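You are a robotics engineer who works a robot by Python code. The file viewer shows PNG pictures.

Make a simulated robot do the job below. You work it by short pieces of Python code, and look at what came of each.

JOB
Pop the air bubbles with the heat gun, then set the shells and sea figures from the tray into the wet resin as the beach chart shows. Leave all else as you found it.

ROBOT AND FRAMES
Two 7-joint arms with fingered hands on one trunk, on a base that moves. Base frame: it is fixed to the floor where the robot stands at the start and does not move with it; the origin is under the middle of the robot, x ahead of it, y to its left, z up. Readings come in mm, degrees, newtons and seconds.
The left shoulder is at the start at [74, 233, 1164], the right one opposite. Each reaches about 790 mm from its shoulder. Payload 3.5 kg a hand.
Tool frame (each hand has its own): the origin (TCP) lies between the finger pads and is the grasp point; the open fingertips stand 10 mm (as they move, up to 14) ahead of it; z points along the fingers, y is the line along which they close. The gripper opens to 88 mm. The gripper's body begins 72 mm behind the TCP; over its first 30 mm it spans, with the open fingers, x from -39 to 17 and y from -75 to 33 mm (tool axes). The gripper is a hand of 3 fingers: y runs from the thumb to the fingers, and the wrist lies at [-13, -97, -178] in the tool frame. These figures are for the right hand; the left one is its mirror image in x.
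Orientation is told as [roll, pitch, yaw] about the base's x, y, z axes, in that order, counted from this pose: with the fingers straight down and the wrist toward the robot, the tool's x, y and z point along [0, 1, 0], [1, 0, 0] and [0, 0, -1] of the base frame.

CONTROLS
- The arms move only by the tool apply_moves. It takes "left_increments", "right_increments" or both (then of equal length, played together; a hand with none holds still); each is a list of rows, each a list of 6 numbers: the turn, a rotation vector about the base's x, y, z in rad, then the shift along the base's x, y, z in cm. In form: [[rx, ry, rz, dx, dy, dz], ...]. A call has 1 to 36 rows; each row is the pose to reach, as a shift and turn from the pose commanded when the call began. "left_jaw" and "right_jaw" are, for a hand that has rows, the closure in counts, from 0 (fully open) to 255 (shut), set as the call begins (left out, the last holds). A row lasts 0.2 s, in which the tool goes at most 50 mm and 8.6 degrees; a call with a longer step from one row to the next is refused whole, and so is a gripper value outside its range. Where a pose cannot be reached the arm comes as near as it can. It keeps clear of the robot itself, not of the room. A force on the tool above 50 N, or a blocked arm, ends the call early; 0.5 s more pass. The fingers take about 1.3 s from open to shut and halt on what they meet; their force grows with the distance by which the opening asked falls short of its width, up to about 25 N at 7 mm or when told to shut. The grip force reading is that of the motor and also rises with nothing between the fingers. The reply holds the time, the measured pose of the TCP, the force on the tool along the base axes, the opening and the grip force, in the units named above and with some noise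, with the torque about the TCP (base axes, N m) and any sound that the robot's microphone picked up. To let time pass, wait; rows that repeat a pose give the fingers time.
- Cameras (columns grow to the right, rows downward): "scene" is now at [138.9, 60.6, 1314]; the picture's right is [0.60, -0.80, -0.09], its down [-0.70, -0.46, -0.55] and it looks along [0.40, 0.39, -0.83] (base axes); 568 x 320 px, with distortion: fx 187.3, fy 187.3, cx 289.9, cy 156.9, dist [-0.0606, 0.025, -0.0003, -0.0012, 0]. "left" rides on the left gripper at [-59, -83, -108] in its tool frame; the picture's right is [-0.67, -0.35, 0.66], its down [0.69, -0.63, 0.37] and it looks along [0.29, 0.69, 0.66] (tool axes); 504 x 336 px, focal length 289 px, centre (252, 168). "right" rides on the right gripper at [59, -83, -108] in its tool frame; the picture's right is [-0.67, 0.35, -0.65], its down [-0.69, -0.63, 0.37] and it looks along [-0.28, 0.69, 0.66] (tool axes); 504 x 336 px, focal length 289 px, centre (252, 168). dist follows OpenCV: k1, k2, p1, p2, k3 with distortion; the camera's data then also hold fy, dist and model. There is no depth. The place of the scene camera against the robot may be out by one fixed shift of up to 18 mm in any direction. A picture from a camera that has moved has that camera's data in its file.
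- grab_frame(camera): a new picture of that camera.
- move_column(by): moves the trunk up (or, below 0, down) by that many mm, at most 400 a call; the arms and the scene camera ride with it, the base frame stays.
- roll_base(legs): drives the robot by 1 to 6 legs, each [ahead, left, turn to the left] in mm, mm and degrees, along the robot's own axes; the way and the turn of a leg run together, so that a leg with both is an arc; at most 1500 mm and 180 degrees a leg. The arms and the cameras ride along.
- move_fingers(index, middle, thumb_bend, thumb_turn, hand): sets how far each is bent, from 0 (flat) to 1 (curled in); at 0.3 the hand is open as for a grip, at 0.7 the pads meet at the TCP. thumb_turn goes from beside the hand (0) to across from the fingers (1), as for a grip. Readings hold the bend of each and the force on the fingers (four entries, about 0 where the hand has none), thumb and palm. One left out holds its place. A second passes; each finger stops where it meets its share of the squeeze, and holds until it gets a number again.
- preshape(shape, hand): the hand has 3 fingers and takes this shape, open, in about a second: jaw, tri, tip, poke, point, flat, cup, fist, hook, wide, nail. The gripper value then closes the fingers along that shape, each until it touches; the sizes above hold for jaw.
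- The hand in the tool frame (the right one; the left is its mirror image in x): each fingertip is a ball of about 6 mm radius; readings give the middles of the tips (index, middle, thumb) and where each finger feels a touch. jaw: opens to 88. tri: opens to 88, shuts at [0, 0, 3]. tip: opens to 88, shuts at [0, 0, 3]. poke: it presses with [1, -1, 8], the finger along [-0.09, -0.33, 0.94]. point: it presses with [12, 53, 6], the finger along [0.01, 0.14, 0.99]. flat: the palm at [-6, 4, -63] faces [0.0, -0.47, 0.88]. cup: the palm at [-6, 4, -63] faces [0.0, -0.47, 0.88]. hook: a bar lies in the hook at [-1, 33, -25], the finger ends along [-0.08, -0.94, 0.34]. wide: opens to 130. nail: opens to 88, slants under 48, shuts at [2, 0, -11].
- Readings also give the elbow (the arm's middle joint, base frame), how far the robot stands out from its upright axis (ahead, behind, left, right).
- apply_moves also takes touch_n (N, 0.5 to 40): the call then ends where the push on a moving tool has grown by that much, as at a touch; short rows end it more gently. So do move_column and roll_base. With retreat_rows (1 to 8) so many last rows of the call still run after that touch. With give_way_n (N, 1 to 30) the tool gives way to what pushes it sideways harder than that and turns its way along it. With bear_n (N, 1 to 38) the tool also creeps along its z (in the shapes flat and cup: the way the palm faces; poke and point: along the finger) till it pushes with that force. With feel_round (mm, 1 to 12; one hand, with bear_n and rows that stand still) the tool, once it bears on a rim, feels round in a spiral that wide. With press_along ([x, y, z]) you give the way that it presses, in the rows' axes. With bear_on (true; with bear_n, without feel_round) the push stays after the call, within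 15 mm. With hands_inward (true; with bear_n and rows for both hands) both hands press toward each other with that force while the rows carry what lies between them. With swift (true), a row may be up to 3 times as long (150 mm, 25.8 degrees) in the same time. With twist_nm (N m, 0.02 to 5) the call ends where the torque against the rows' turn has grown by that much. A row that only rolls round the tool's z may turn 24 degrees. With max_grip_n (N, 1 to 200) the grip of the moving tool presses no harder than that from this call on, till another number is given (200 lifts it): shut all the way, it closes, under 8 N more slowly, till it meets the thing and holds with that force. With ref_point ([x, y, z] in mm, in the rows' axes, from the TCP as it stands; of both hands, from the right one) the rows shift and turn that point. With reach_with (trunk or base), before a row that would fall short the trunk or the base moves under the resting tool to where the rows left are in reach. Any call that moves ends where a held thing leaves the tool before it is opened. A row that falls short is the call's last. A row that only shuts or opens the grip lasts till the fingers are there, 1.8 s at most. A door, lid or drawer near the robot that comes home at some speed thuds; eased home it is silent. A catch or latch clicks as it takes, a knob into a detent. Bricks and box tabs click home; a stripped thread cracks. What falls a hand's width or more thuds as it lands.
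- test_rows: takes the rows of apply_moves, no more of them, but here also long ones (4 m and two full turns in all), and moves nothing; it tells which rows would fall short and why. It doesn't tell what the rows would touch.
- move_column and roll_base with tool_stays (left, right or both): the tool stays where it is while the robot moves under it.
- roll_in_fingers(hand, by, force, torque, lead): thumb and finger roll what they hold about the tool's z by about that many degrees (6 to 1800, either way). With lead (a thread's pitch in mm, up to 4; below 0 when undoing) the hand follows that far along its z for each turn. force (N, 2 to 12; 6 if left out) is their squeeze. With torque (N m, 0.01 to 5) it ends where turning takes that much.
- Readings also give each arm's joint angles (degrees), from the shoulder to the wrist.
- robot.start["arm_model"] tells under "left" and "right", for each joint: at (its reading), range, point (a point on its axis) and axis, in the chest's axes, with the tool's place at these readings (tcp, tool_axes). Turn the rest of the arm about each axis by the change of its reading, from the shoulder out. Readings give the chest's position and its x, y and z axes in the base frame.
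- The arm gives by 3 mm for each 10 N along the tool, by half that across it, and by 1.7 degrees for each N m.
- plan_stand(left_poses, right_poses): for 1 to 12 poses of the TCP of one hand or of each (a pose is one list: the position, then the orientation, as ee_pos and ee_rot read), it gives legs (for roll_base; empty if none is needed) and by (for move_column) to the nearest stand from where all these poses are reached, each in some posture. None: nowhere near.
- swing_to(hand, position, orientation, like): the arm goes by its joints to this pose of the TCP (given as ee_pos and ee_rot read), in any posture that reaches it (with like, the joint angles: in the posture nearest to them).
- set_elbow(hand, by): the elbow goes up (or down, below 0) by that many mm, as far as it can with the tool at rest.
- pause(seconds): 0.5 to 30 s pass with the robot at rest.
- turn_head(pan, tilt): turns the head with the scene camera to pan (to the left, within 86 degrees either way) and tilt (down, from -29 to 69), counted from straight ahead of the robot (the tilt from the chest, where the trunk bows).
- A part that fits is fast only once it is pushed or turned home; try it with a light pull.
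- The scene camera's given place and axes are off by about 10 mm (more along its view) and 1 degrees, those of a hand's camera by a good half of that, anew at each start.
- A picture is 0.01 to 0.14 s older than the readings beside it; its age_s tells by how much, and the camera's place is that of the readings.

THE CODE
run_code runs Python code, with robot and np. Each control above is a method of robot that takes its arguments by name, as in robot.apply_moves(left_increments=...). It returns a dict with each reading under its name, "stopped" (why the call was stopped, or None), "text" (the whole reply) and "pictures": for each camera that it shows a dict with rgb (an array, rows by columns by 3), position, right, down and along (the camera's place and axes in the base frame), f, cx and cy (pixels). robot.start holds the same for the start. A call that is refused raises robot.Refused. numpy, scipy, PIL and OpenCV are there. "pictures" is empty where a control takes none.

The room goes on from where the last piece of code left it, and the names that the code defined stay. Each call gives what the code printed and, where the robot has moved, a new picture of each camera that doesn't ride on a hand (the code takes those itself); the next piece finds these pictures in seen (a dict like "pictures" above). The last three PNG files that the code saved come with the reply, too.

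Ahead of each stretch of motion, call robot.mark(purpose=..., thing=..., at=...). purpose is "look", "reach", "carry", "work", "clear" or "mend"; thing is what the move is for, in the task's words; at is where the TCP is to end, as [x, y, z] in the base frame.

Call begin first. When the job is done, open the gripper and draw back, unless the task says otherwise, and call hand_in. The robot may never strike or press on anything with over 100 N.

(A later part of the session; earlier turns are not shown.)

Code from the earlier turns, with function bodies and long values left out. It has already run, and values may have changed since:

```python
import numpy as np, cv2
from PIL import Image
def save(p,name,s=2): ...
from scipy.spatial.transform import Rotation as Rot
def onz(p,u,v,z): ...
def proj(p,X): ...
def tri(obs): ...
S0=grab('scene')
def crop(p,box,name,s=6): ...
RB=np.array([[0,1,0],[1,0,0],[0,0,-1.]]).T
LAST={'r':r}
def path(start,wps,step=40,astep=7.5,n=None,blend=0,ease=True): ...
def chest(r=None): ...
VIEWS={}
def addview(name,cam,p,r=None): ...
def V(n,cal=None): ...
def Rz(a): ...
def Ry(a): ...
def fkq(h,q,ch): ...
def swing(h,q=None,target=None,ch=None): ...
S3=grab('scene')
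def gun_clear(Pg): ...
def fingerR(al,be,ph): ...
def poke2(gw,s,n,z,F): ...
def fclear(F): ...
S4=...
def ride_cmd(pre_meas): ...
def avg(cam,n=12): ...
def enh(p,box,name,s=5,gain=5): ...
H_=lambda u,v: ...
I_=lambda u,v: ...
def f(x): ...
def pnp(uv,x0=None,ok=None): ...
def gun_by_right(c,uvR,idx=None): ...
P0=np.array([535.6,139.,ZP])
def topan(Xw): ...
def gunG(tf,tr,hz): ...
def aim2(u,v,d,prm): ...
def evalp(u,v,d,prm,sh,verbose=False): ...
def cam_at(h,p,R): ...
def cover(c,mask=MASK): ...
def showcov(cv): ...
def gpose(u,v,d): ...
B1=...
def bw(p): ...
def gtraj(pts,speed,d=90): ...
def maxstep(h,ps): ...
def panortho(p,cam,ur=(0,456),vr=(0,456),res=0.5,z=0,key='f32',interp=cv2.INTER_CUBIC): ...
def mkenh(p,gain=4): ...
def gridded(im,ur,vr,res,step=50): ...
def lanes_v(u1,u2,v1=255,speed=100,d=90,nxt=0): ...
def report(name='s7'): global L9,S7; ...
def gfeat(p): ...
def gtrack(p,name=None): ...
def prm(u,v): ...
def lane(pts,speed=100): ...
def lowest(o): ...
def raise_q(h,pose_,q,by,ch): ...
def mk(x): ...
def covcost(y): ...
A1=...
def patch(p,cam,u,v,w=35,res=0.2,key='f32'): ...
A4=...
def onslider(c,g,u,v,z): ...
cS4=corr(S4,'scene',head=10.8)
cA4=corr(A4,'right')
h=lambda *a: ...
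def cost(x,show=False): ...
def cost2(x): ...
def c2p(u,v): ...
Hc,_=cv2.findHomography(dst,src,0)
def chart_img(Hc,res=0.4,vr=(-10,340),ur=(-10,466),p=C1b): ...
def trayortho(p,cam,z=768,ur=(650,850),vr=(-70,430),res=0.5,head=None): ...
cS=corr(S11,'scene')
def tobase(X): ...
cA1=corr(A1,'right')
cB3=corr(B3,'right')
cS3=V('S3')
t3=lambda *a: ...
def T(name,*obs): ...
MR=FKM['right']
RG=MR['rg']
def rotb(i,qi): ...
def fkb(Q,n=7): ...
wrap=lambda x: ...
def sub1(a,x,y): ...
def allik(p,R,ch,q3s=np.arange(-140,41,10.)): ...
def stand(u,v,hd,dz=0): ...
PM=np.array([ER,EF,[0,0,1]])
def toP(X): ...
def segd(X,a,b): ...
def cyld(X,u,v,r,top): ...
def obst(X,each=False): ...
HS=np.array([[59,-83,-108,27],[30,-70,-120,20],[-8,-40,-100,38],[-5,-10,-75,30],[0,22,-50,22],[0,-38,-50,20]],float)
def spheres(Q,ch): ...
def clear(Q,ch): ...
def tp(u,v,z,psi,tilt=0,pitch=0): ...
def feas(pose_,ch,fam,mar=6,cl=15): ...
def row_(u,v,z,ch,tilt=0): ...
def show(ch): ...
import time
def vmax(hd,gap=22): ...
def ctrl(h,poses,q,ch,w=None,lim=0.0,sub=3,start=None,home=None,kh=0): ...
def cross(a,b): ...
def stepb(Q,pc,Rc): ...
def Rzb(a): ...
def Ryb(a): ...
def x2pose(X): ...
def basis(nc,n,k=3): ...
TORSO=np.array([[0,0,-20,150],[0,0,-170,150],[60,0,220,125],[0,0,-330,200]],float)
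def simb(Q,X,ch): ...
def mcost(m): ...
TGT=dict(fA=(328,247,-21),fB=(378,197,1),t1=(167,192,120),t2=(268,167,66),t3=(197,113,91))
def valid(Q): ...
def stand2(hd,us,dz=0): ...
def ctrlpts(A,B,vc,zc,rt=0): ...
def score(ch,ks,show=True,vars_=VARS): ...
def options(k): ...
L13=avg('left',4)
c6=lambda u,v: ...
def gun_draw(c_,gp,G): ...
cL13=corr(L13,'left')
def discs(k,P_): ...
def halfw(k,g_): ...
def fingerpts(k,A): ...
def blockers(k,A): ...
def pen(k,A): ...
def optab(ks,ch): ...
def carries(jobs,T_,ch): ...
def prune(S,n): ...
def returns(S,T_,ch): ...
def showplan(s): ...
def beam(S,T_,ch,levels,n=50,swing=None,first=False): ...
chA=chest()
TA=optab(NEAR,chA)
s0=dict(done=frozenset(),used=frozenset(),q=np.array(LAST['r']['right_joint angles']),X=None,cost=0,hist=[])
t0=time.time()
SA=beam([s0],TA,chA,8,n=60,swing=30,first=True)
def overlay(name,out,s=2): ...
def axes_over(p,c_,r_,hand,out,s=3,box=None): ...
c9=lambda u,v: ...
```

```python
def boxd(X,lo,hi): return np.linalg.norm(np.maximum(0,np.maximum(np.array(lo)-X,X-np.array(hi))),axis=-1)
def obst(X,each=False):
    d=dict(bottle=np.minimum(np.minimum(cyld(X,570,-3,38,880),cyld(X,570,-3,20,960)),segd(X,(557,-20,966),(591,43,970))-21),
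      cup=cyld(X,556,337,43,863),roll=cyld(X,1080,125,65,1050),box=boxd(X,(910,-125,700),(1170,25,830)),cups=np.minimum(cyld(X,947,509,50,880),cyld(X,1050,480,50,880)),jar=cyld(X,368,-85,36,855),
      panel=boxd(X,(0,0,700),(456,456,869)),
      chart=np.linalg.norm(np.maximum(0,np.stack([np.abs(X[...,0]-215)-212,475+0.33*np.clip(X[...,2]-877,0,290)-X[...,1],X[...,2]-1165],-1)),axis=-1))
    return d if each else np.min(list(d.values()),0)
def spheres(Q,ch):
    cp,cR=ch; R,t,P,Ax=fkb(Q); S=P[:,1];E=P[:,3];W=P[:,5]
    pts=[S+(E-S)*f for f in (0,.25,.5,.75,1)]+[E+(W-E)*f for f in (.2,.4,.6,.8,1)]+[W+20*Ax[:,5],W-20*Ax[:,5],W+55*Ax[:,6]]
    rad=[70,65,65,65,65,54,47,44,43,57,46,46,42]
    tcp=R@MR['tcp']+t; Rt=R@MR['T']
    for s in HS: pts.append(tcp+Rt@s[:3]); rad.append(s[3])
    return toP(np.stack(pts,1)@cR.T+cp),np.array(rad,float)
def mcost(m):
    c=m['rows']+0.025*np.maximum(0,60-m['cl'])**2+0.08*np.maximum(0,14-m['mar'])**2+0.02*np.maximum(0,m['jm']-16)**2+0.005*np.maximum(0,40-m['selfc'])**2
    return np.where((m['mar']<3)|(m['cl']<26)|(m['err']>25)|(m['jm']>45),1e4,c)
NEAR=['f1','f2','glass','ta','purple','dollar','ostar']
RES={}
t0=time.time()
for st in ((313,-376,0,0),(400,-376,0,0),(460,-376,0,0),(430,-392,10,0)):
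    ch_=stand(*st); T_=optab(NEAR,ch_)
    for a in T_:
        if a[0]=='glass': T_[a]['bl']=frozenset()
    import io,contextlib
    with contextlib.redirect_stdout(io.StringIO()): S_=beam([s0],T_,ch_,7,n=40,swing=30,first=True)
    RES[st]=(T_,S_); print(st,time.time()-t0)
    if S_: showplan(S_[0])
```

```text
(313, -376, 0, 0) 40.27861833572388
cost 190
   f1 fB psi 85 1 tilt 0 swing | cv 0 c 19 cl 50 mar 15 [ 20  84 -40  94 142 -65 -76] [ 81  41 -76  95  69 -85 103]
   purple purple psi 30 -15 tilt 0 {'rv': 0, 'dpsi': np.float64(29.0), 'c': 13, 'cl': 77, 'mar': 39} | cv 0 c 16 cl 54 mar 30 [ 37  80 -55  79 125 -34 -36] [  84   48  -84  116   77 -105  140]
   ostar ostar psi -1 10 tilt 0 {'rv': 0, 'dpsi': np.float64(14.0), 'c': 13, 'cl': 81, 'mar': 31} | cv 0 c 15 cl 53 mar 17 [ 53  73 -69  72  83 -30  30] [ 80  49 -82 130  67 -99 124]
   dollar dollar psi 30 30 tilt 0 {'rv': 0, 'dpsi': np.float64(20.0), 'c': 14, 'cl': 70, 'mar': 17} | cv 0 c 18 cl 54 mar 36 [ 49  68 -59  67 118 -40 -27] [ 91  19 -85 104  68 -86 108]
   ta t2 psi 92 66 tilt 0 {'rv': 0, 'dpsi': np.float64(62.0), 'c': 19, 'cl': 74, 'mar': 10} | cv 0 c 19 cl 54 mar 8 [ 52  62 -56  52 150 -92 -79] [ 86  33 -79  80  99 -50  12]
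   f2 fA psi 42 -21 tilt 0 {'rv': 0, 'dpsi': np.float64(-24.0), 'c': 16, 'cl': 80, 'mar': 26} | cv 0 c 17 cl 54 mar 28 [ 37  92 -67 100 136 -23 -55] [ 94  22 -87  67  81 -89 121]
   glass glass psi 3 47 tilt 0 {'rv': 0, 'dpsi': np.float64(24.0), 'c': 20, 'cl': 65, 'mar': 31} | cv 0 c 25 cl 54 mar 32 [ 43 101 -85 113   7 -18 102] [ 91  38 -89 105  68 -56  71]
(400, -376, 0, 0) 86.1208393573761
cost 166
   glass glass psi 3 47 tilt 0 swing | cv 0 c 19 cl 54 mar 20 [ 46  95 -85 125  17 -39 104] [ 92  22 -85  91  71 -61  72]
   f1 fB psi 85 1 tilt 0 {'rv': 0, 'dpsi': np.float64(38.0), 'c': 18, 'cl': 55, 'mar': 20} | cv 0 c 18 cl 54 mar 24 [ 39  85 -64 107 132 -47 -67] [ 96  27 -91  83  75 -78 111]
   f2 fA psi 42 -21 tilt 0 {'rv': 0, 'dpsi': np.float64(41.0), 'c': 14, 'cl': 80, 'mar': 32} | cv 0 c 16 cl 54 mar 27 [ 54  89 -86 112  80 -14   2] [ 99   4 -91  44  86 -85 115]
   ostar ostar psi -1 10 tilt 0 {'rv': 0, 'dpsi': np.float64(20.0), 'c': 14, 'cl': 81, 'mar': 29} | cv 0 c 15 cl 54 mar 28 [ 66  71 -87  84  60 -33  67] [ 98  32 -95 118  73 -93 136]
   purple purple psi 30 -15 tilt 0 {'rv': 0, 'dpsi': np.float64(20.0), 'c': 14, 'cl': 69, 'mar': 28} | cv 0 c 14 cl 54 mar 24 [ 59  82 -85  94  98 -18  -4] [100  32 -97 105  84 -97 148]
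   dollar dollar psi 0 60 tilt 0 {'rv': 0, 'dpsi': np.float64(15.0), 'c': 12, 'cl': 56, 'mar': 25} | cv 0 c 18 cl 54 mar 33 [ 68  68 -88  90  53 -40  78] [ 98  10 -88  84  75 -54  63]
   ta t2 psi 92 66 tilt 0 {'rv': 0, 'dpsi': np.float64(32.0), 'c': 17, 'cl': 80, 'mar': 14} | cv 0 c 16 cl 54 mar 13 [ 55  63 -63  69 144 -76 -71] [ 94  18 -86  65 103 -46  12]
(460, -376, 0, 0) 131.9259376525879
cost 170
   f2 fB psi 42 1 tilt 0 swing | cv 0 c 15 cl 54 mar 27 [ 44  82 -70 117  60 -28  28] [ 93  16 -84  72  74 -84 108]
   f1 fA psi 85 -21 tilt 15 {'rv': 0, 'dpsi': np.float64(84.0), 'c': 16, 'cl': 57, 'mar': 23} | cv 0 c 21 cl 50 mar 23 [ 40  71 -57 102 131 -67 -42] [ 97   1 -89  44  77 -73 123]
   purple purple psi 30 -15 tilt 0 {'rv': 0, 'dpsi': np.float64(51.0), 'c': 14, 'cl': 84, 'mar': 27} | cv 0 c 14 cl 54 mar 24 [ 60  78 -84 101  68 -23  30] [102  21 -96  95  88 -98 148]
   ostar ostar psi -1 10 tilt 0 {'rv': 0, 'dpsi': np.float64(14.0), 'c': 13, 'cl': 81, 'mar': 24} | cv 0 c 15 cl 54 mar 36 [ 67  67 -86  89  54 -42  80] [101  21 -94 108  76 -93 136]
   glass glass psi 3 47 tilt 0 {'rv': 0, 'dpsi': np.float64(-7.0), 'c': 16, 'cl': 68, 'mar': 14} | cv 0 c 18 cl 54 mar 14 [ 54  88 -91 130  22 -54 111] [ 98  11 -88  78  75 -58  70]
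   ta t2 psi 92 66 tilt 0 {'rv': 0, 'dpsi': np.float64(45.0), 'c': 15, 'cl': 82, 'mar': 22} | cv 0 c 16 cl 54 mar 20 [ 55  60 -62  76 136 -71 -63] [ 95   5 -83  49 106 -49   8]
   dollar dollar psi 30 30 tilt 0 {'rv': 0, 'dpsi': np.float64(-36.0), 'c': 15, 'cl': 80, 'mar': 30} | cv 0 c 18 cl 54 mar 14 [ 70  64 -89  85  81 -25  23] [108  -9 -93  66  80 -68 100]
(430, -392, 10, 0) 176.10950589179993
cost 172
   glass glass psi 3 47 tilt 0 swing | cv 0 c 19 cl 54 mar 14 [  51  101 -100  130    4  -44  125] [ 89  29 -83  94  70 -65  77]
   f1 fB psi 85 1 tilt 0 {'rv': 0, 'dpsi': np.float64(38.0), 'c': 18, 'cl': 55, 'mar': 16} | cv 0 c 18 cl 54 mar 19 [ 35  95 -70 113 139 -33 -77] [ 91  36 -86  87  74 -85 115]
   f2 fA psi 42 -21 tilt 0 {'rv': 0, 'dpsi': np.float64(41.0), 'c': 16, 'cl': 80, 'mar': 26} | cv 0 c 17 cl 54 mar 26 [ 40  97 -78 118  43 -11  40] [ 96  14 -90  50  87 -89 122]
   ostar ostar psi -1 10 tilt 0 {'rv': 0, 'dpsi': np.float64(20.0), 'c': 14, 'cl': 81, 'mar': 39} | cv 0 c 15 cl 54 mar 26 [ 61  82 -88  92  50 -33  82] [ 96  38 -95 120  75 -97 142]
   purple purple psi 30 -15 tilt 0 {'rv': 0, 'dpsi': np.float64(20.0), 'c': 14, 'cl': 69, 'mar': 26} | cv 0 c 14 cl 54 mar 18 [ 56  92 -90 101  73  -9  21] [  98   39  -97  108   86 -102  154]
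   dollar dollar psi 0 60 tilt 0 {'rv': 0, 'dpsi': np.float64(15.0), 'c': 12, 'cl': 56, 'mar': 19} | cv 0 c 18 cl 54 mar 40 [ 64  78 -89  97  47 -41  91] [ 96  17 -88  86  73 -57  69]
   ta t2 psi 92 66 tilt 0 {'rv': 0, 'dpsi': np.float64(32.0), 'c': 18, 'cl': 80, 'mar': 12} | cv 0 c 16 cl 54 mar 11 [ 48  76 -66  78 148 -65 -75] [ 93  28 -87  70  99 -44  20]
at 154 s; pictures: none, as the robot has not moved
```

```python
chA=chest(); TA=optab(NEAR,chA)
for a in TA:
    if a[0]=='glass': TA[a]['bl']=frozenset()
q0=np.array(LAST['r']['right_joint angles']); P_now=fkq('right',q0,chA)[:2]
def firstpath(A,psi):
    A=np.array(A,float); A[3]=psi; n=24; s=np.linspace(0,1,n+1)[1:]
    x0=toP(P_now[0]); C=np.array([x0,x0+[60,20,-10],[A[0]-40,0.5*(A[1]+200),1090],[A[0],A[1],950],[A[0],A[1],850],A[:3]]); X=basis(6,n+1)[1:]@C
    e0=Rot.from_matrix(Rz(-10.7+24)@P_now[1]@RB.T); f=np.clip(s/0.8,0,1); f=f*f*(3-2*f); g_=np.clip(s/0.55,0,1)
    return [(X[i]@PM+[P0[0],P0[1],0],Rz(10.7-24+f[i]*(psi+24))@Rot.from_rotvec(e0.as_rotvec()*(1-g_[i])).as_matrix()@RB@Ry(A[4]*f[i])) for i in range(n)]
jobs=[]
for key,e in TA.items():
    if e['bl']: continue
    for psi in (key[1][3],key[1][3]-360):
        if psi<-335 or psi>60: continue
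        o=ctrl('right',firstpath(key[1],psi),q0,chA,sub=2); Q=np.array([x[0] for x in o]); err=max(x[1] for x in o); mar=np.minimum(Q-RG[:,0],RG[:,1]-Q).min(); cl=clear(Q,chA).min()
        if err<2 and mar>3 and cl>30: print(key[0],psi,key[1][4],round(mar),round(cl),Q[-1].round()); jobs.append((s0,key,Q[-1],max(14,abs(psi+24)/8),dict(first=psi)))
t0=time.time(); S_=prune(carries(jobs,TA,chA),60); print(len(S_))
SA=beam(S_,TA,chA,6,n=60,swing=35); print(time.time()-t0)
for s in SA[:3]: showplan(s)
```

```text
glass -177 0 10 87 [  61.   75.  -82.   79. -116.  113.  -25.]
purple -150 0 11 69 [  72.   53.  -88.   48. -132.  119.  -60.]
purple -15 0 9 55 [  66.   86.  -97.   97. -155.   33. -101.]
dollar 0 0 12 55 [  68.   74.  -92.   82. -127.   25. -135.]
dollar -30 0 11 38 [  72.   70.  -96.   86. -151.   51.  -99.]
ostar -109 0 11 43 [  75.   47.  -93.   42. -137.   98.  -83.]
ostar -73 0 11 66 [  75.   62.  -96.   69. -143.   77.  -87.]
ostar -37 0 11 79 [  71.   71.  -96.   78. -145.   49. -101.]
ostar -1 0 6 99 [  67.   75.  -94.   73. -104.   20. -157.]
11
0 988 60 52
1 1676 60 82
2 1407 60 113
3 1129 60 155
4 894 50 182
5 349 10 213
37.994526863098145
cost 213
   purple purple psi -15 -60 tilt 0 {'first': -15} | cv 0 c 14 cl 52 mar 15 [  66   86  -97   97 -155   33 -101] [ 101   36  -99  101 -148  118  -72]
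   ostar ostar psi -37 -98 tilt 0 {'rv': 0, 'dpsi': np.float64(23.0), 'c': 13, 'cl': 80, 'mar': 17} | cv 0 c 15 cl 54 mar 21 [  72   71  -96   78 -145   49 -101] [  97   26  -91   94 -140  139  -48]
   glass glass psi -177 -133 tilt 0 {'rv': 0, 'dpsi': np.float64(-79.0), 'c': 16, 'cl': 80, 'mar': 19} | cv 0 c 21 cl 54 mar 8 [  59   74  -79   79 -118  115  -26] [ 100   -4  -91   32 -133  149  -52]
   f1 fA psi 85 -21 tilt 0 swing | cv 0 c 20 cl 54 mar 15 [ 19  85 -40  95 142 -65 -76] [ 90  23 -80  68  77 -94 120]
   f2 fB psi 42 1 tilt 0 {'rv': 0, 'dpsi': np.float64(63.0), 'c': 16, 'cl': 74, 'mar': 32} | cv 0 c 15 cl 54 mar 31 [ 29  92 -58 100 132 -25 -51] [ 83  42 -79  96  70 -84 104]
   dollar dollar psi 30 30 tilt 0 {'rv': 0, 'dpsi': np.float64(29.0), 'c': 13, 'cl': 77, 'mar': 46} | cv 0 c 18 cl 54 mar 36 [ 49  69 -59  68 118 -40 -26] [ 92  19 -85 105  68 -86 109]
   ta t2 psi 92 66 tilt 0 {'rv': 0, 'dpsi': np.float64(62.0), 'c': 19, 'cl': 74, 'mar': 9} | cv 0 c 19 cl 54 mar 8 [ 52  63 -56  53 150 -91 -78] [ 86  34 -79  81  98 -50  12]
cost 215
   purple purple psi -15 -60 tilt 0 {'first': -15} | cv 0 c 14 cl 52 mar 15 [  66   86  -97   97 -155   33 -101] [ 101   36  -99  101 -148  118  -72]
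   ostar ostar psi -37 -98 tilt 0 {'rv': 0, 'dpsi': np.float64(23.0), 'c': 13, 'cl': 80, 'mar': 17} | cv 0 c 15 cl 54 mar 21 [  72   71  -96   78 -145   49 -101] [  97   26  -91   94 -140  139  -48]
   glass glass psi -177 -133 tilt 0 {'rv': 0, 'dpsi': np.float64(-79.0), 'c': 16, 'cl': 80, 'mar': 19} | cv 0 c 21 cl 54 mar 8 [  59   74  -79   79 -118  115  -26] [ 100   -4  -91   32 -133  149  -52]
   f1 fA psi 85 -21 tilt 0 swing | cv 0 c 20 cl 54 mar 15 [ 19  85 -40  95 142 -65 -76] [ 90  23 -80  68  77 -94 120]
   f2 fB psi 42 1 tilt 0 {'rv': 0, 'dpsi': np.float64(63.0), 'c': 16, 'cl': 74, 'mar': 32} | cv 0 c 15 cl 54 mar 31 [ 29  92 -58 100 132 -25 -51] [ 83  42 -79  96  70 -84 104]
   ta t2 psi 92 66 tilt 0 {'rv': 0, 'dpsi': np.float64(91.0), 'c': 17, 'cl': 80, 'mar': 12} | cv 0 c 21 cl 47 mar 9 [ 50  62 -52  53 148 -93 -77] [ 84  33 -75  81  97 -53  13]
   dollar dollar psi 60 60 tilt 0 {'rv': 0, 'dpsi': np.float64(-6.0), 'c': 15, 'cl': 72, 'mar': 20} | cv 0 c 18 cl 54 mar 21 [ 55  59 -55  45 142 -72 -63] [ 89  25 -83 103  70 -61  64]
cost 215
   purple purple psi -15 -60 tilt 0 {'first': -15} | cv 0 c 14 cl 52 mar 15 [  66   86  -97   97 -155   33 -101] [ 101   36  -99  101 -148  118  -72]
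   ostar ostar psi -37 -98 tilt 0 {'rv': 0, 'dpsi': np.float64(23.0), 'c': 13, 'cl': 80, 'mar': 17} | cv 0 c 15 cl 54 mar 21 [  72   71  -96   78 -145   49 -101] [  97   26  -91   94 -140  139  -48]
   glass glass psi -177 -133 tilt 0 {'rv': 0, 'dpsi': np.float64(-79.0), 'c': 16, 'cl': 80, 'mar': 19} | cv 0 c 21 cl 54 mar 8 [  59   74  -79   79 -118  115  -26] [ 100   -4  -91   32 -133  149  -52]
   f1 fA psi 85 -21 tilt 0 swing | cv 0 c 20 cl 54 mar 15 [ 19  85 -40  95 142 -65 -76] [ 90  23 -80  68  77 -94 120]
   f2 fB psi 42 1 tilt 0 {'rv': 0, 'dpsi': np.float64(63.0), 'c': 16, 'cl': 74, 'mar': 32} | cv 0 c 15 cl 54 mar 31 [ 29  92 -58 100 132 -25 -51] [ 83  42 -79  96  70 -84 104]
   ta t2 psi 92 66 tilt 0 {'rv': 0, 'dpsi': np.float64(91.0), 'c': 17, 'cl': 80, 'mar': 12} | cv 0 c 21 cl 47 mar 9 [ 50  62 -52  53 148 -93 -77] [ 84  33 -75  81  97 -53  13]
   dollar dollar psi 30 30 tilt 0 {'rv': 0, 'dpsi': np.float64(-36.0), 'c': 15, 'cl': 72, 'mar': 38} | cv 0 c 18 cl 54 mar 36 [ 52  70 -64  68 121 -38 -28] [ 95  20 -87 105  69 -84 110]
at 154 s; pictures: none, as the robot has not moved
```

```python
NEAR=['f1','f2','glass','ta','purple','dollar','ostar','scallop']
TA=optab(NEAR,chA)
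for a in TA:
    if a[0]=='glass': TA[a]['bl']=frozenset(['f1','f2'])
jobs=[(s0,key,q,0,'swing') for key,e in TA.items() if key[0]=='purple' for q in e['Q'] if q[4]>-100]
S_=prune(carries(jobs,TA,chA),60); print(len(S_))
SA=beam(S_,TA,chA,7,n=60)
for s in SA[:3]: showplan(s)
```

```text
10
0 162 39 30
1 526 60 50
2 736 60 74
3 621 60 100
4 457 43 125
5 222 20 156
6 55 5 193
cost 193
   purple purple psi 30 -15 tilt 0 swing | cv 0 c 16 cl 54 mar 30 [ 37  81 -55  80 126 -34 -36] [  84   48  -83  117   77 -106  140]
   ostar ostar psi -1 10 tilt 0 {'rv': 0, 'dpsi': np.float64(14.0), 'c': 13, 'cl': 81, 'mar': 30} | cv 0 c 15 cl 53 mar 17 [ 53  73 -69  73  83 -30  30] [ 80  49 -82 130  68 -99 125]
   dollar dollar psi 0 0 tilt 0 {'rv': 0, 'dpsi': np.float64(-10.0), 'c': 14, 'cl': 56, 'mar': 17} | cv 0 c 18 cl 54 mar 25 [ 54  73 -70  81  68 -34  49] [  97   11  -88   98   84 -108  147]
   f1 fB psi 85 1 tilt 0 {'rv': 0, 'dpsi': np.float64(85.0), 'c': 21, 'cl': 56, 'mar': 12} | cv 0 c 19 cl 54 mar 12 [ 25  87 -49  95 146 -61 -80] [ 85  42 -81  96  70 -82 105]
   ta t2 psi 92 66 tilt 0 {'rv': 0, 'dpsi': np.float64(91.0), 'c': 18, 'cl': 80, 'mar': 11} | cv 0 c 19 cl 53 mar 8 [ 51  63 -55  53 149 -92 -78] [ 86  33 -78  81  98 -51  13]
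   f2 fA psi 42 -21 tilt 0 {'rv': 0, 'dpsi': np.float64(-24.0), 'c': 16, 'cl': 79, 'mar': 26} | cv 0 c 17 cl 54 mar 28 [ 35  93 -66 100 136 -23 -56] [ 93  23 -86  68  80 -90 121]
   glass glass psi 3 47 tilt 0 {'rv': 0, 'dpsi': np.float64(24.0), 'c': 20, 'cl': 65, 'mar': 31} | cv 0 c 25 cl 54 mar 31 [ 42 102 -85 113   6 -18 103] [ 90  38 -87 106  68 -58  71]
   scallop scallop psi 0 25 tilt 0 {'rv': 0, 'dpsi': np.float64(-47.0), 'c': 16, 'cl': 80, 'mar': 39} | cv 0 c 22 cl 54 mar 14 [ 65  63 -82  51 109 -29   6] [107  -9 -91  66  80 -75 106]
cost 195
   purple purple psi 30 -15 tilt 0 swing | cv 0 c 16 cl 54 mar 30 [ 37  81 -55  80 126 -34 -36] [  84   48  -83  117   77 -106  140]
   ostar ostar psi -1 10 tilt 0 {'rv': 0, 'dpsi': np.float64(14.0), 'c': 13, 'cl': 81, 'mar': 30} | cv 0 c 15 cl 53 mar 17 [ 53  73 -69  73  83 -30  30] [ 80  49 -82 130  68 -99 125]
   scallop scallop psi 0 25 tilt 0 {'rv': 0, 'dpsi': np.float64(-10.0), 'c': 14, 'cl': 75, 'mar': 17} | cv 0 c 22 cl 54 mar 13 [ 57  61 -64  51  98 -36   9] [ 99 -10 -82  66  73 -83 104]
   f1 fB psi 85 1 tilt 0 {'rv': 0, 'dpsi': np.float64(60.0), 'c': 23, 'cl': 55, 'mar': 11} | cv 0 c 19 cl 54 mar 12 [ 26  87 -50  95 146 -61 -81] [ 85  42 -81  96  70 -82 105]
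   ta t2 psi 92 66 tilt 0 {'rv': 0, 'dpsi': np.float64(91.0), 'c': 18, 'cl': 80, 'mar': 11} | cv 0 c 19 cl 54 mar 8 [ 52  63 -55  53 150 -92 -78] [ 86  34 -78  81  98 -51  12]
   f2 fA psi 42 -21 tilt 0 {'rv': 0, 'dpsi': np.float64(-24.0), 'c': 16, 'cl': 80, 'mar': 26} | cv 0 c 17 cl 54 mar 28 [ 36  93 -67 100 137 -22 -56] [ 94  23 -86  68  80 -90 121]
   glass glass psi 3 47 tilt 0 {'rv': 0, 'dpsi': np.float64(24.0), 'c': 20, 'cl': 65, 'mar': 31} | cv 0 c 25 cl 54 mar 31 [ 43 102 -85 113   5 -18 103] [ 91  38 -87 106  68 -58  71]
   dollar dollar psi 30 90 tilt 0 {'rv': 0, 'dpsi': np.float64(-17.0), 'c': 15, 'cl': 78, 'mar': 35} | cv 0 c 18 cl 54 mar 28 [ 58  71 -75  68 129 -33 -33] [ 92  26 -85  94 101 -47   7]
cost 195
   purple purple psi 30 -15 tilt 0 swing | cv 0 c 16 cl 54 mar 30 [ 37  81 -55  80 126 -34 -36] [  84   48  -83  117   77 -106  140]
   ostar ostar psi -1 10 tilt 0 {'rv': 0, 'dpsi': np.float64(14.0), 'c': 13, 'cl': 81, 'mar': 30} | cv 0 c 15 cl 53 mar 17 [ 53  73 -69  73  83 -30  30] [ 80  49 -82 130  68 -99 125]
   scallop scallop psi 0 25 tilt 0 {'rv': 0, 'dpsi': np.float64(-10.0), 'c': 14, 'cl': 75, 'mar': 17} | cv 0 c 22 cl 54 mar 13 [ 57  61 -64  51  98 -36   9] [ 99 -10 -82  66  73 -83 104]
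   f1 fB psi 85 1 tilt 0 {'rv': 0, 'dpsi': np.float64(60.0), 'c': 23, 'cl': 55, 'mar': 11} | cv 0 c 19 cl 54 mar 12 [ 26  87 -50  95 146 -61 -81] [ 85  42 -81  96  70 -82 105]
   ta t2 psi 92 66 tilt 0 {'rv': 0, 'dpsi': np.float64(91.0), 'c': 18, 'cl': 80, 'mar': 11} | cv 0 c 19 cl 54 mar 8 [ 52  63 -55  53 150 -92 -78] [ 86  34 -78  81  98 -51  12]
   f2 fA psi 42 -21 tilt 0 {'rv': 0, 'dpsi': np.float64(-24.0), 'c': 16, 'cl': 80, 'mar': 26} | cv 0 c 17 cl 54 mar 28 [ 36  93 -67 100 137 -22 -56] [ 94  23 -86  68  80 -90 121]
   glass glass psi 3 47 tilt 0 {'rv': 0, 'dpsi': np.float64(24.0), 'c': 20, 'cl': 65, 'mar': 31} | cv 0 c 25 cl 54 mar 31 [ 43 102 -85 113   5 -18 103] [ 91  38 -87 106  68 -58  71]
   dollar dollar psi 30 30 tilt 0 {'rv': 0, 'dpsi': np.float64(-17.0), 'c': 15, 'cl': 78, 'mar': 35} | cv 0 c 18 cl 54 mar 36 [ 58  71 -75  68 129 -33 -33] [102  19 -94 105  69 -76 114]
at 154 s; pictures: none, as the robot has not moved
```

```python
qp=SA[0]['hist'][0]['qA']; Ap=tp(772,120,770,30)
def swingcheck(q0,q1,ch,n=40):
    Q=q0+np.linspace(0,1,n)[:,None]*(q1-q0); R,t,P,Ax=fkb(Q); T_=toP((R@MR['tcp']+t)@ch[1].T+ch[0])
    dev=segd(T_,T_[0],T_[-1]).max(); S,rad=spheres(Q,ch); tor=toP(TORSO[:,:3]@ch[1].T+ch[0])
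    return dict(dev=round(dev),sink=round(min(T_[0,2],T_[-1,2])-T_[:,2].min()),cl=round(clear(Q,ch).min()),tcl=round(obst(T_).min()),selfc=round((np.linalg.norm(S[:,4:,None]-tor,axis=-1)-rad[4:,None]-TORSO[:,3]).min()),L=round(np.linalg.norm(np.diff(T_,axis=0),axis=1).sum())),T_
for u,v,z,psi in ((772,120,900,30),(760,140,980,30),(720,180,1020,20),(720,180,1020,0),(660,200,1060,0),(600,200,1060,-20),(600,200,1060,30),(500,200,1080,0)):
    tg=tp(u,v,z,psi); o=ctrl('right',path(Ap,[tp(772,120,850,30),tg],blend=20),qp,chA); q1=o[-1][0]
    d,T_=swingcheck(q0,q1,chA); print((u,v,z,psi),q1.round(),d)
print(T_[::4].round())
```

```text
(772, 120, 900, 30) [ 44.  96. -53.  91. 130. -44. -23.] {'dev': 162, 'sink': 0, 'cl': 107, 'tcl': 182, 'selfc': 75, 'L': 844}
(760, 140, 980, 30) [ 55.  97. -51.  90. 132. -57. -12.] {'dev': 182, 'sink': 0, 'cl': 131, 'tcl': 174, 'selfc': 75, 'L': 845}
(720, 180, 1020, 20) [ 69.  91. -55.  91. 117. -63.  14.] {'dev': 183, 'sink': 0, 'cl': 133, 'tcl': 174, 'selfc': 75, 'L': 809}
(720, 180, 1020, 0) [ 72.  92. -58.  98. 100. -66.  48.] {'dev': 164, 'sink': 0, 'cl': 126, 'tcl': 174, 'selfc': 75, 'L': 760}
(660, 200, 1060, 0) [ 82.  85. -59.  98. 101. -78.  59.] {'dev': 177, 'sink': 0, 'cl': 155, 'tcl': 173, 'selfc': 75, 'L': 769}
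(600, 200, 1060, -20) [ 89.  75. -65. 102.  97. -99.  99.] {'dev': 165, 'sink': 0, 'cl': 144, 'tcl': 160, 'selfc': 75, 'L': 765}
(600, 200, 1060, 30) [ 82.  79. -57.  93. 116. -73.  25.] {'dev': 183, 'sink': 0, 'cl': 148, 'tcl': 160, 'selfc': 75, 'L': 790}
(500, 200, 1080, 0) [ 95.  66. -65. 102.  99. -94.  87.] {'dev': 159, 'sink': 0, 'cl': 178, 'tcl': 191, 'selfc': 75, 'L': 735}
[[ 357.  126. 1163.]
 [ 317.   91. 1134.]
 [ 275.   55. 1145.]
 [ 246.   42. 1191.]
 [ 242.   67. 1251.]
 [ 267.  125. 1293.]
 [ 317.  194. 1297.]
 [ 379.  246. 1257.]
 [ 437.  262. 1190.]
 [ 479.  238. 1120.]]
at 154 s; pictures: none, as the robot has not moved
```

```python
tg=tp(772,120,880,30); o=ctrl('right',path(Ap,[tg]),qp,chA); q1=o[-1][0]; print(q1.round(),swingcheck(q0,q1,chA)[0])
robot.mark(purpose='reach',thing='purple shell',at=Ap[0].round().tolist())
r=robot.preshape(shape='tip',hand='right'); LAST['r']=r; print(r['right_fingertips'],r['right_width'],r['right_bend'])
r=swing('right',q1,tg)
T1=avg('right',10); addview('T1','right',T1); save(T1,'T1.png',3)
```

```text
[ 43.  94. -54.  90. 129. -42. -25.] {'dev': 160, 'sink': 0, 'cl': 96, 'tcl': 175, 'selfc': 75, 'L': 849}
[[-0.1, 45.5, 2.7], [-7.3, -2.3, -38.7], [-0.2, -47.4, 2.1]] 78.2 [0.32, 0.93, 0.35, 0.98]
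t 159.9 stopped None
right [797.2, -597.5, 880.1] [0.0, 0.0, 40.6] F [-0.3, 0.1, 0.2] T [0.04, 0.0, 0.0] w 82.2 g 0.1 ff [0.0, 0.1, 0.0, 0.0, 0.0, 0.0] 
   q [39.9, 93.7, -50.0, 90.7, 128.1, -42.3, -24.3] elb [463.7, -728.1, 1158.5]
at 160 s; pictures: scene, T1.png
```

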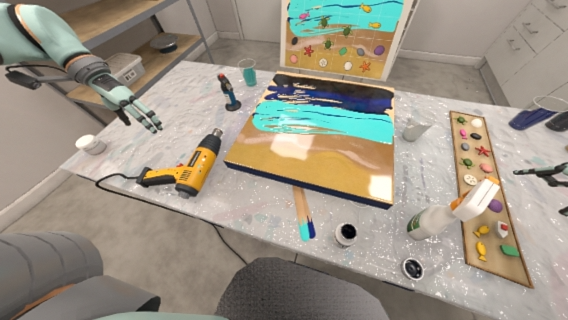

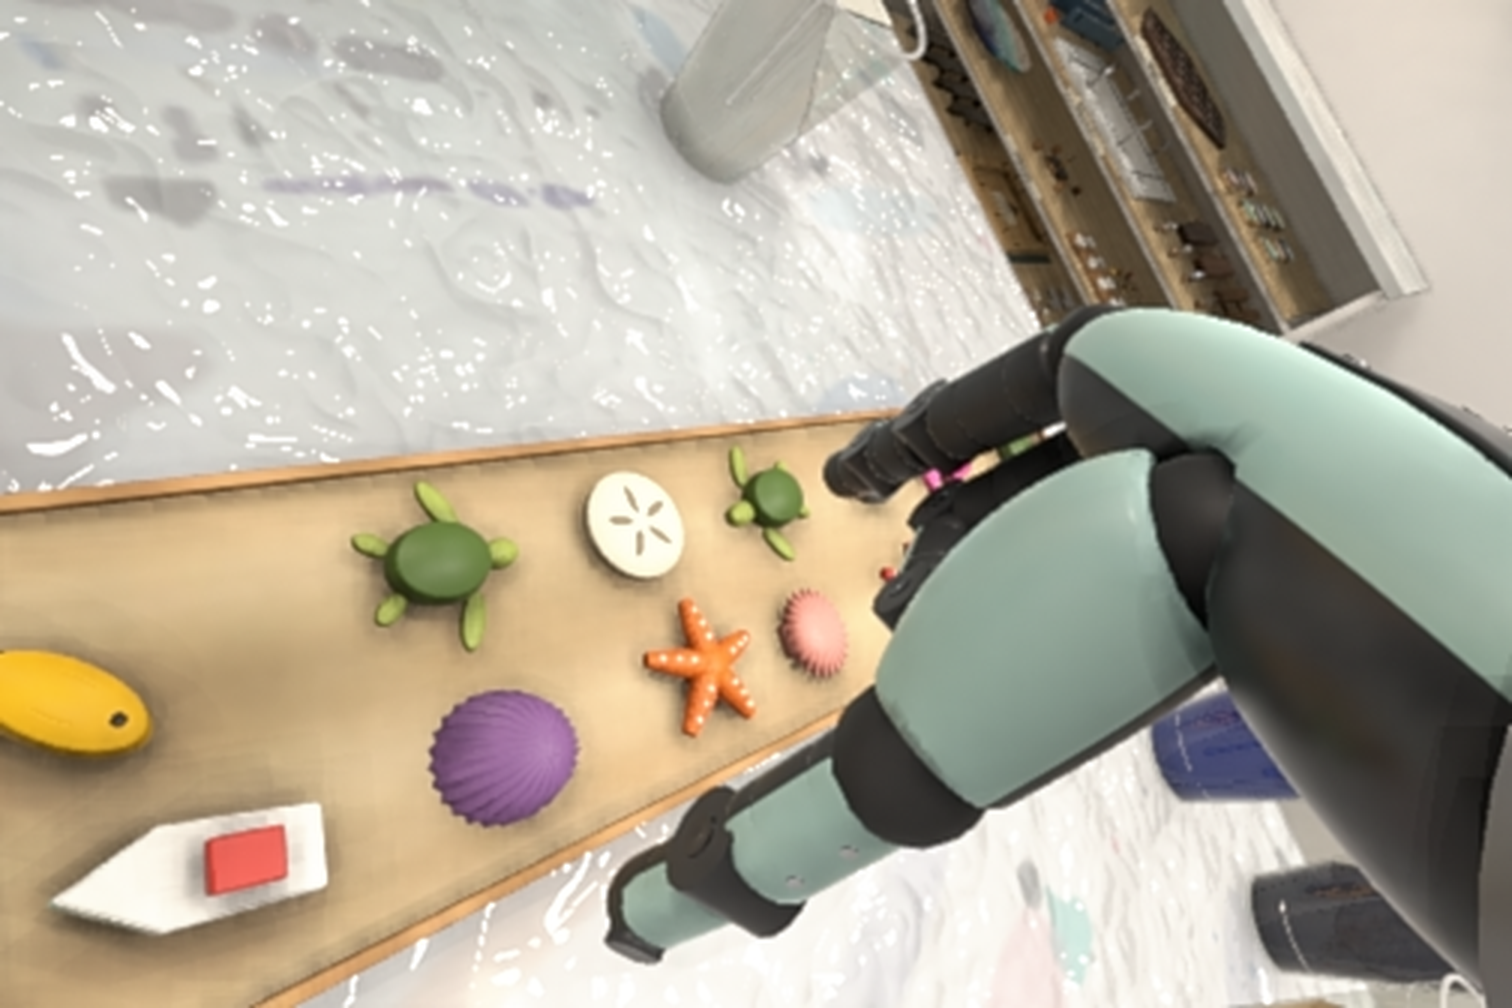

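```python
cT1=V('T1')
def T(name,*obs):
    X,e=tri(list(obs)); print(name,toP(X).round(1),e); return toP(X)
def where(c_,X,s=2): return ((proj(c_,np.array(X)@PM+[P0[0],P0[1],0])+.5)*s-.5).round(1)
crop(A1,(340,220,450,336),'a.png',9); crop(A4,(395,240,465,336),'b.png',9)
Image.fromarray(trayortho(T1,'right',z=770,ur=(680,830),vr=(10,290),res=0.25)).save('c.png')
```

```text
at 160 s; pictures: a.png, b.png, c.png
```

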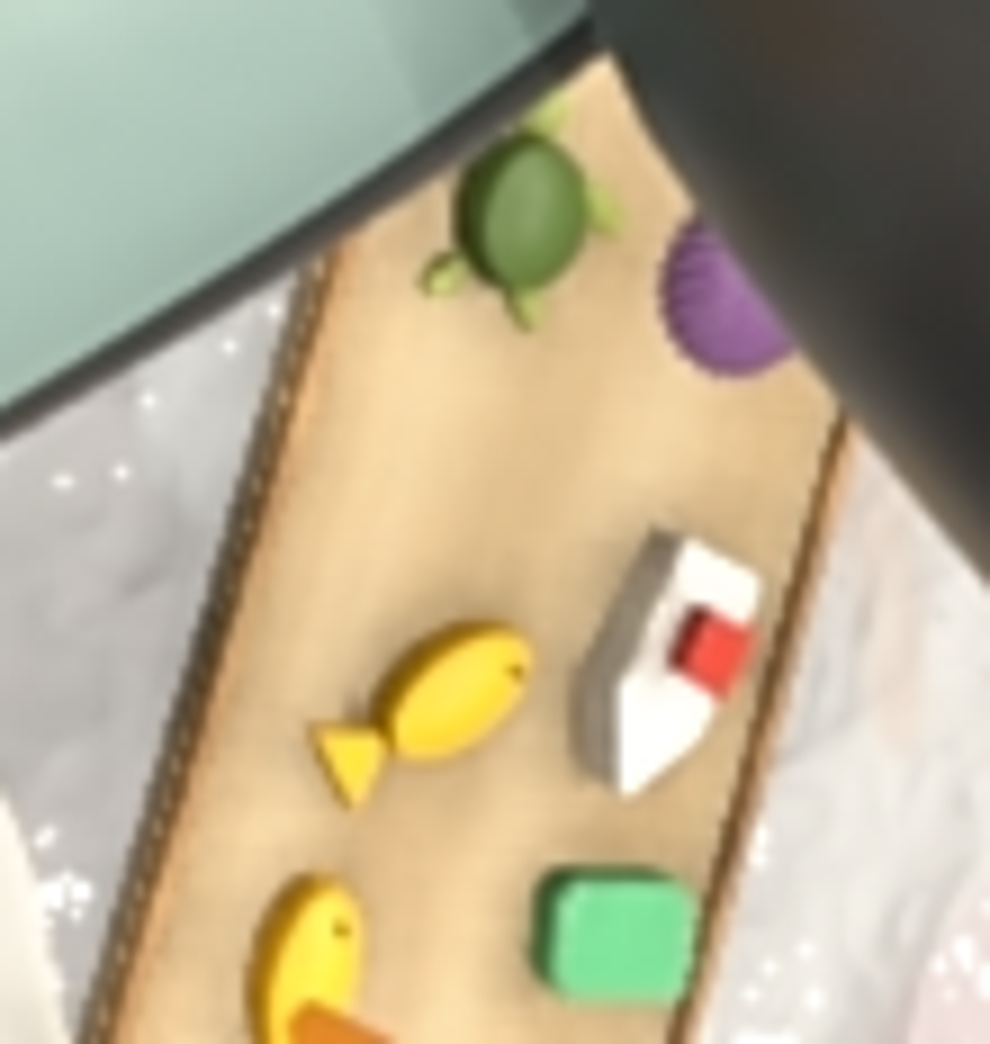

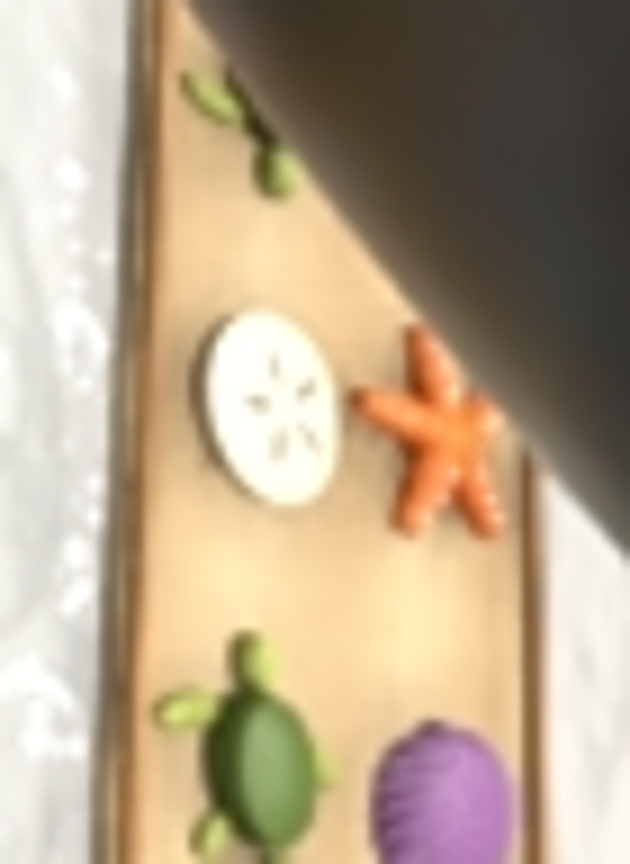

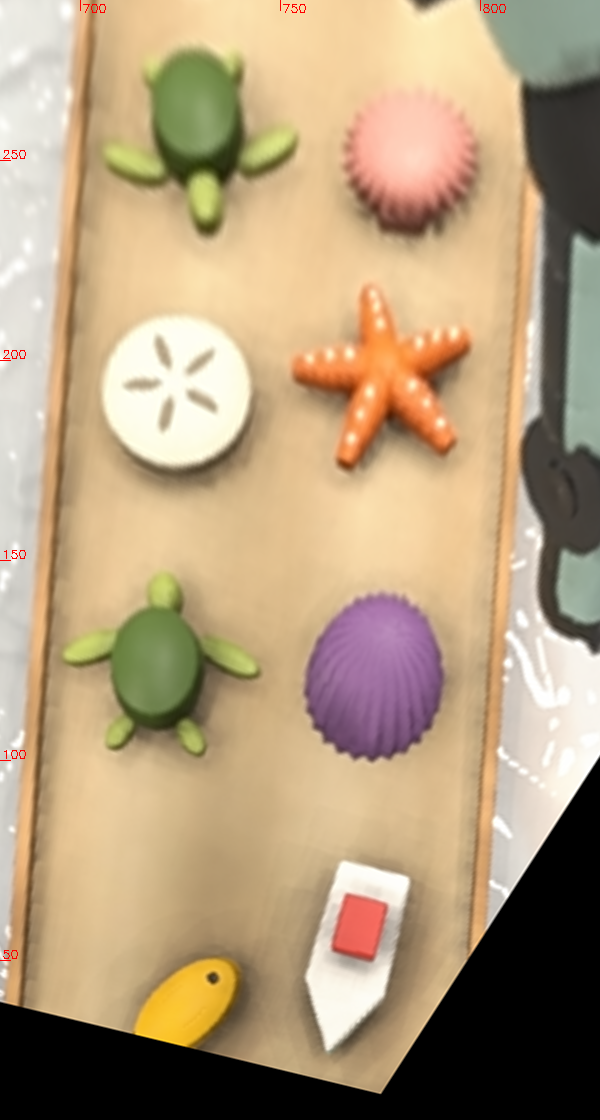

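```python
a1=lambda u,v:((u+.5)/9-.5+340,(v+.5)/9-.5+220); a4=lambda u,v:((u+.5)/9-.5+395,(v+.5)/9-.5+240); b3=lambda u,v:((u+.5)/7-.5+120,(v+.5)/7-.5+210)
T('bow top',(cT1,*t3(52,903)),(cA1,*a1(626,798)))
T('stern L top',(cT1,*t3(320,803)),(cA1,*a1(688,537)))
T('stern R top',(cT1,*t3(327,886)),(cA1,*a1(762,580)))
X=T('shoulder L top',(cT1,*t3(158,827)),(cA1,*a1(620,683)))
T('cabin top centre',(cT1,*t3(247,860)),(cA1,*a1(722,652)))
T('fish eye',(cT1,*t3(118,719)),(cA1,*a1(517,672)))
T('dollar centre',(cT1,*t3(642,521)),(cA4,*a4(284,408)),(cB3,*b3(183,808)))
T('star tip L',(cT1,*t3(686,602)),(cA4,*a4(352,398)))
T('star tip near',(cT1,*t3(645,660)),(cA4,*a4(405,533)))
T('star centre',(cT1,*t3(712,665)),(cA4,*a4(455,437)))
T('ta flipper L',(cT1,*t3(428,497)),(cA4,*a4(178,710)))
T('ta head',(cT1,*t3(502,551)),(cA4,*a4(249,657)))
T('ta rear L',(cT1,*t3(368,545)),(cA1,*a1(440,275)),(cA4,*a4(208,838)))
T('ta top',(cT1,*t3(440,560)),(cA1,*a1(535,210)),(cA4,*a4(270,770)))
T('tb head',(cT1,*t3(741,513)),(cA4,*a4(275,172)),(cB3,*b3(370,625)))
T('purple',(cT1,*t3(504,757)),(cA4,*a4(441,805)),(cA1,*a1(738,292)))
T('scallop',(cT1,*t3(813,633)),(cB3,*b3(533,767)))
for z in (758,761,764): print(z,toP(onz(cA1,*a1(655,525),z)).round(1),toP(onz(cA1,*a1(578,680),z)).round(1))
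crop(T1,(125,215,210,290),'a.png',12); crop(T1,(230,135,300,240),'b.png',10)
```

```text
bow top [762.2  27.1 775.3] [0.3, 0.3]
stern L top [765.5  74.2 773.6] [0.3, 0.3]
stern R top [782.3  69.6 774.6] [0.3, 0.3]
shoulder L top [756.9  46.  774. ] [0.8, 0.8]
cabin top centre [770.1  56.5 780.8] [0.8, 0.8]
fish eye [733.9  45.  775.2] [0.3, 0.3]
dollar centre [724.8 192.9 772.7] [0.8, 1.0, 0.9]
star tip L [754.  201.6 766.4] [0.1, 0.1]
star tip near [766.3 176.5 767.6] [0.8, 0.8]
star centre [776.9 198.  771.8] [1.2, 1.2]
ta flipper L [699.7 130.5 766.6] [1.6, 1.6]
ta head [720.3 144.5 766.8] [0.5, 0.5]
ta rear L [708.9 109.3 765.9] [1.0, 0.2, 1.2]
ta top [719.5 124.2 771.7] [1.7, 1.0, 0.8]
tb head [731.4 242.7 767.3] [0.5, 1.0, 1.3]
purple [774.  122.3 766.6] [1.0, 4.4, 3.6]
scallop [783.2 253.8 767. ] [0.8, 0.8]
758 [773.7  72.5 758. ] [764.   41.7 758. ]
761 [770.7  73.  761. ] [761.1  42.4 761. ]
764 [767.7  73.5 764. ] [758.1  43.2 764. ]
at 160 s; pictures: a.png, b.png
```

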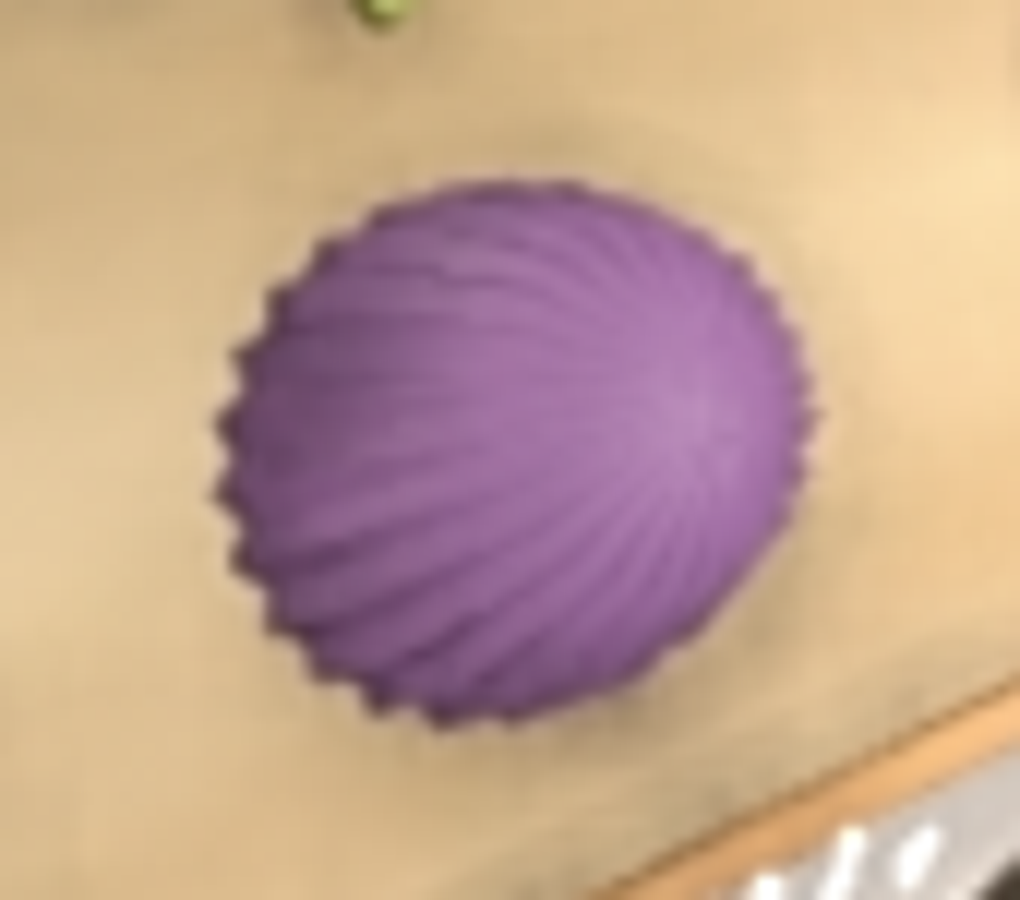

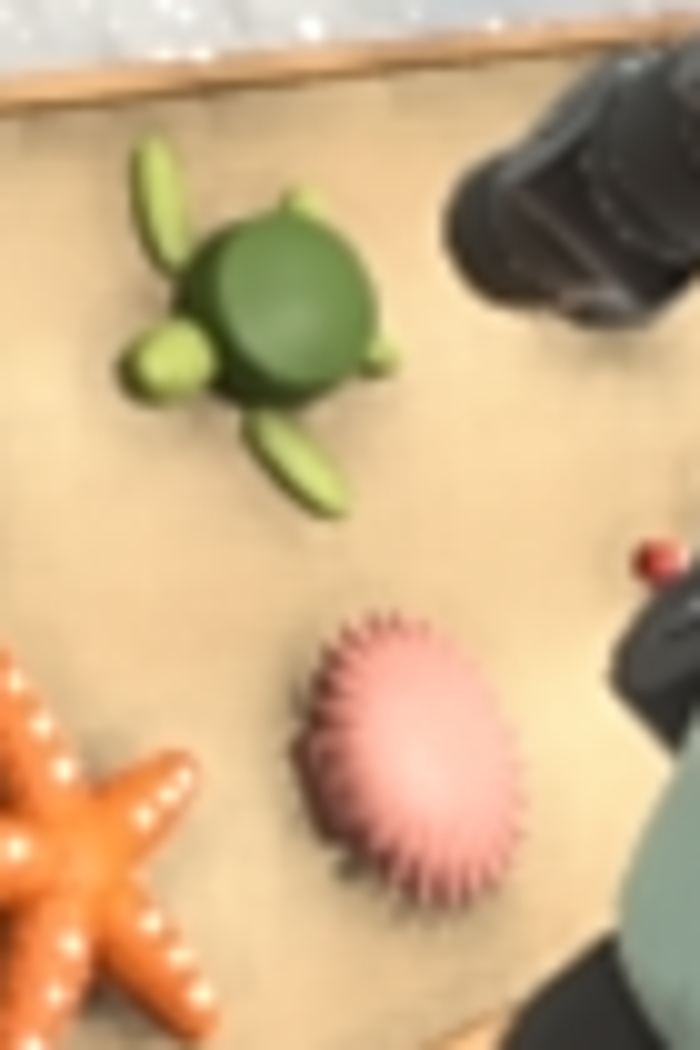

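```python
CI=chart_img(Hc,res=0.2,vr=(-10,340),ur=(-10,466))
def cpatch(u,v,r=30): x=int((u+10)/.2); y=int((340-v)/.2); n=int(r/.2); return CI[y-n:y+n,x-n:x+n]
tiles=[]
for k in ('purple','scallop','white','dollar'):
    P_=cpatch(*TGT[k][:2]); g_=P_.mean(2); m=np.hypot(*np.meshgrid(np.arange(300)-150,np.arange(300)-150))<75
    hp=g_-cv2.GaussianBlur(g_,(0,0),14); e1=np.clip((g_-g_[m].mean())/g_[m].std()*50+128,0,255); e2=np.clip(hp/hp[m].std()*45+128,0,255)
    tiles.append(np.vstack([np.clip(P_,0,255),np.repeat(e1[...,None],3,2),np.repeat(e2[...,None],3,2)]))
Image.fromarray(np.hstack(tiles).astype(np.uint8)).save('a.png')
def moments(k,r=29):
    u,v=TGT[k][:2]; P_=np.clip(cpatch(u,v,r+3),0,255).astype(np.uint8); n=P_.shape[0]//2
    mask=np.full(P_.shape[:2],cv2.GC_BGD,np.uint8); d=np.hypot(*np.meshgrid(np.arange(2*n)-n,np.arange(2*n)-n))*.2
    mask[d<r]=cv2.GC_PR_BGD; mask[d<17]=cv2.GC_PR_FGD; mask[d<5]=cv2.GC_FGD
    cv2.grabCut(P_,mask,None,np.zeros((1,65)),np.zeros((1,65)),4,cv2.GC_INIT_WITH_MASK); m=(mask==1)|(mask==3)
    y,x=np.nonzero(m); U=u+(x-n)*.2; V_=v-(y-n)*.2; w,e=np.linalg.eigh(np.cov(U,V_)); return round(U.mean(),1),round(V_.mean(),1),round(np.degrees(np.arctan2(e[1,1],e[0,1]))%180),(4*np.sqrt(w[::-1])).round(1)
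for k in ('purple','scallop','white','dollar','grey','black','glass','ostar','rstar','boat'): print(k,moments(k))
crop(B1,(415,245,504,310),'b.png',9); crop(A4,(255,0,385,45),'c.png',9)
```

```text
purple (np.float64(416.3), np.float64(112.3), 24, array([40.1, 36.1]))
scallop (np.float64(42.7), np.float64(35.9), 131, array([37.1, 34.1]))
white (np.float64(302.1), np.float64(36.1), 83, array([37.2, 34. ]))
dollar (np.float64(186.7), np.float64(35.8), 18, array([35.5, 34.1]))
grey (np.float64(342.5), np.float64(98.2), 150, array([38.4, 29. ]))
black (np.float64(42.2), np.float64(112.1), 58, array([39.1, 28.3]))
glass (np.float64(267.4), np.float64(92.5), 45, array([39. , 30.6]))
ostar (np.float64(377.7), np.float64(43.4), 106, array([42.7, 42.1]))
rstar (np.float64(111.9), np.float64(77.2), 1, array([42. , 41.7]))
boat (np.float64(151.0), np.float64(276.2), 2, array([47. , 20.7]))
at 160 s; pictures: a.png, b.png, c.png
```

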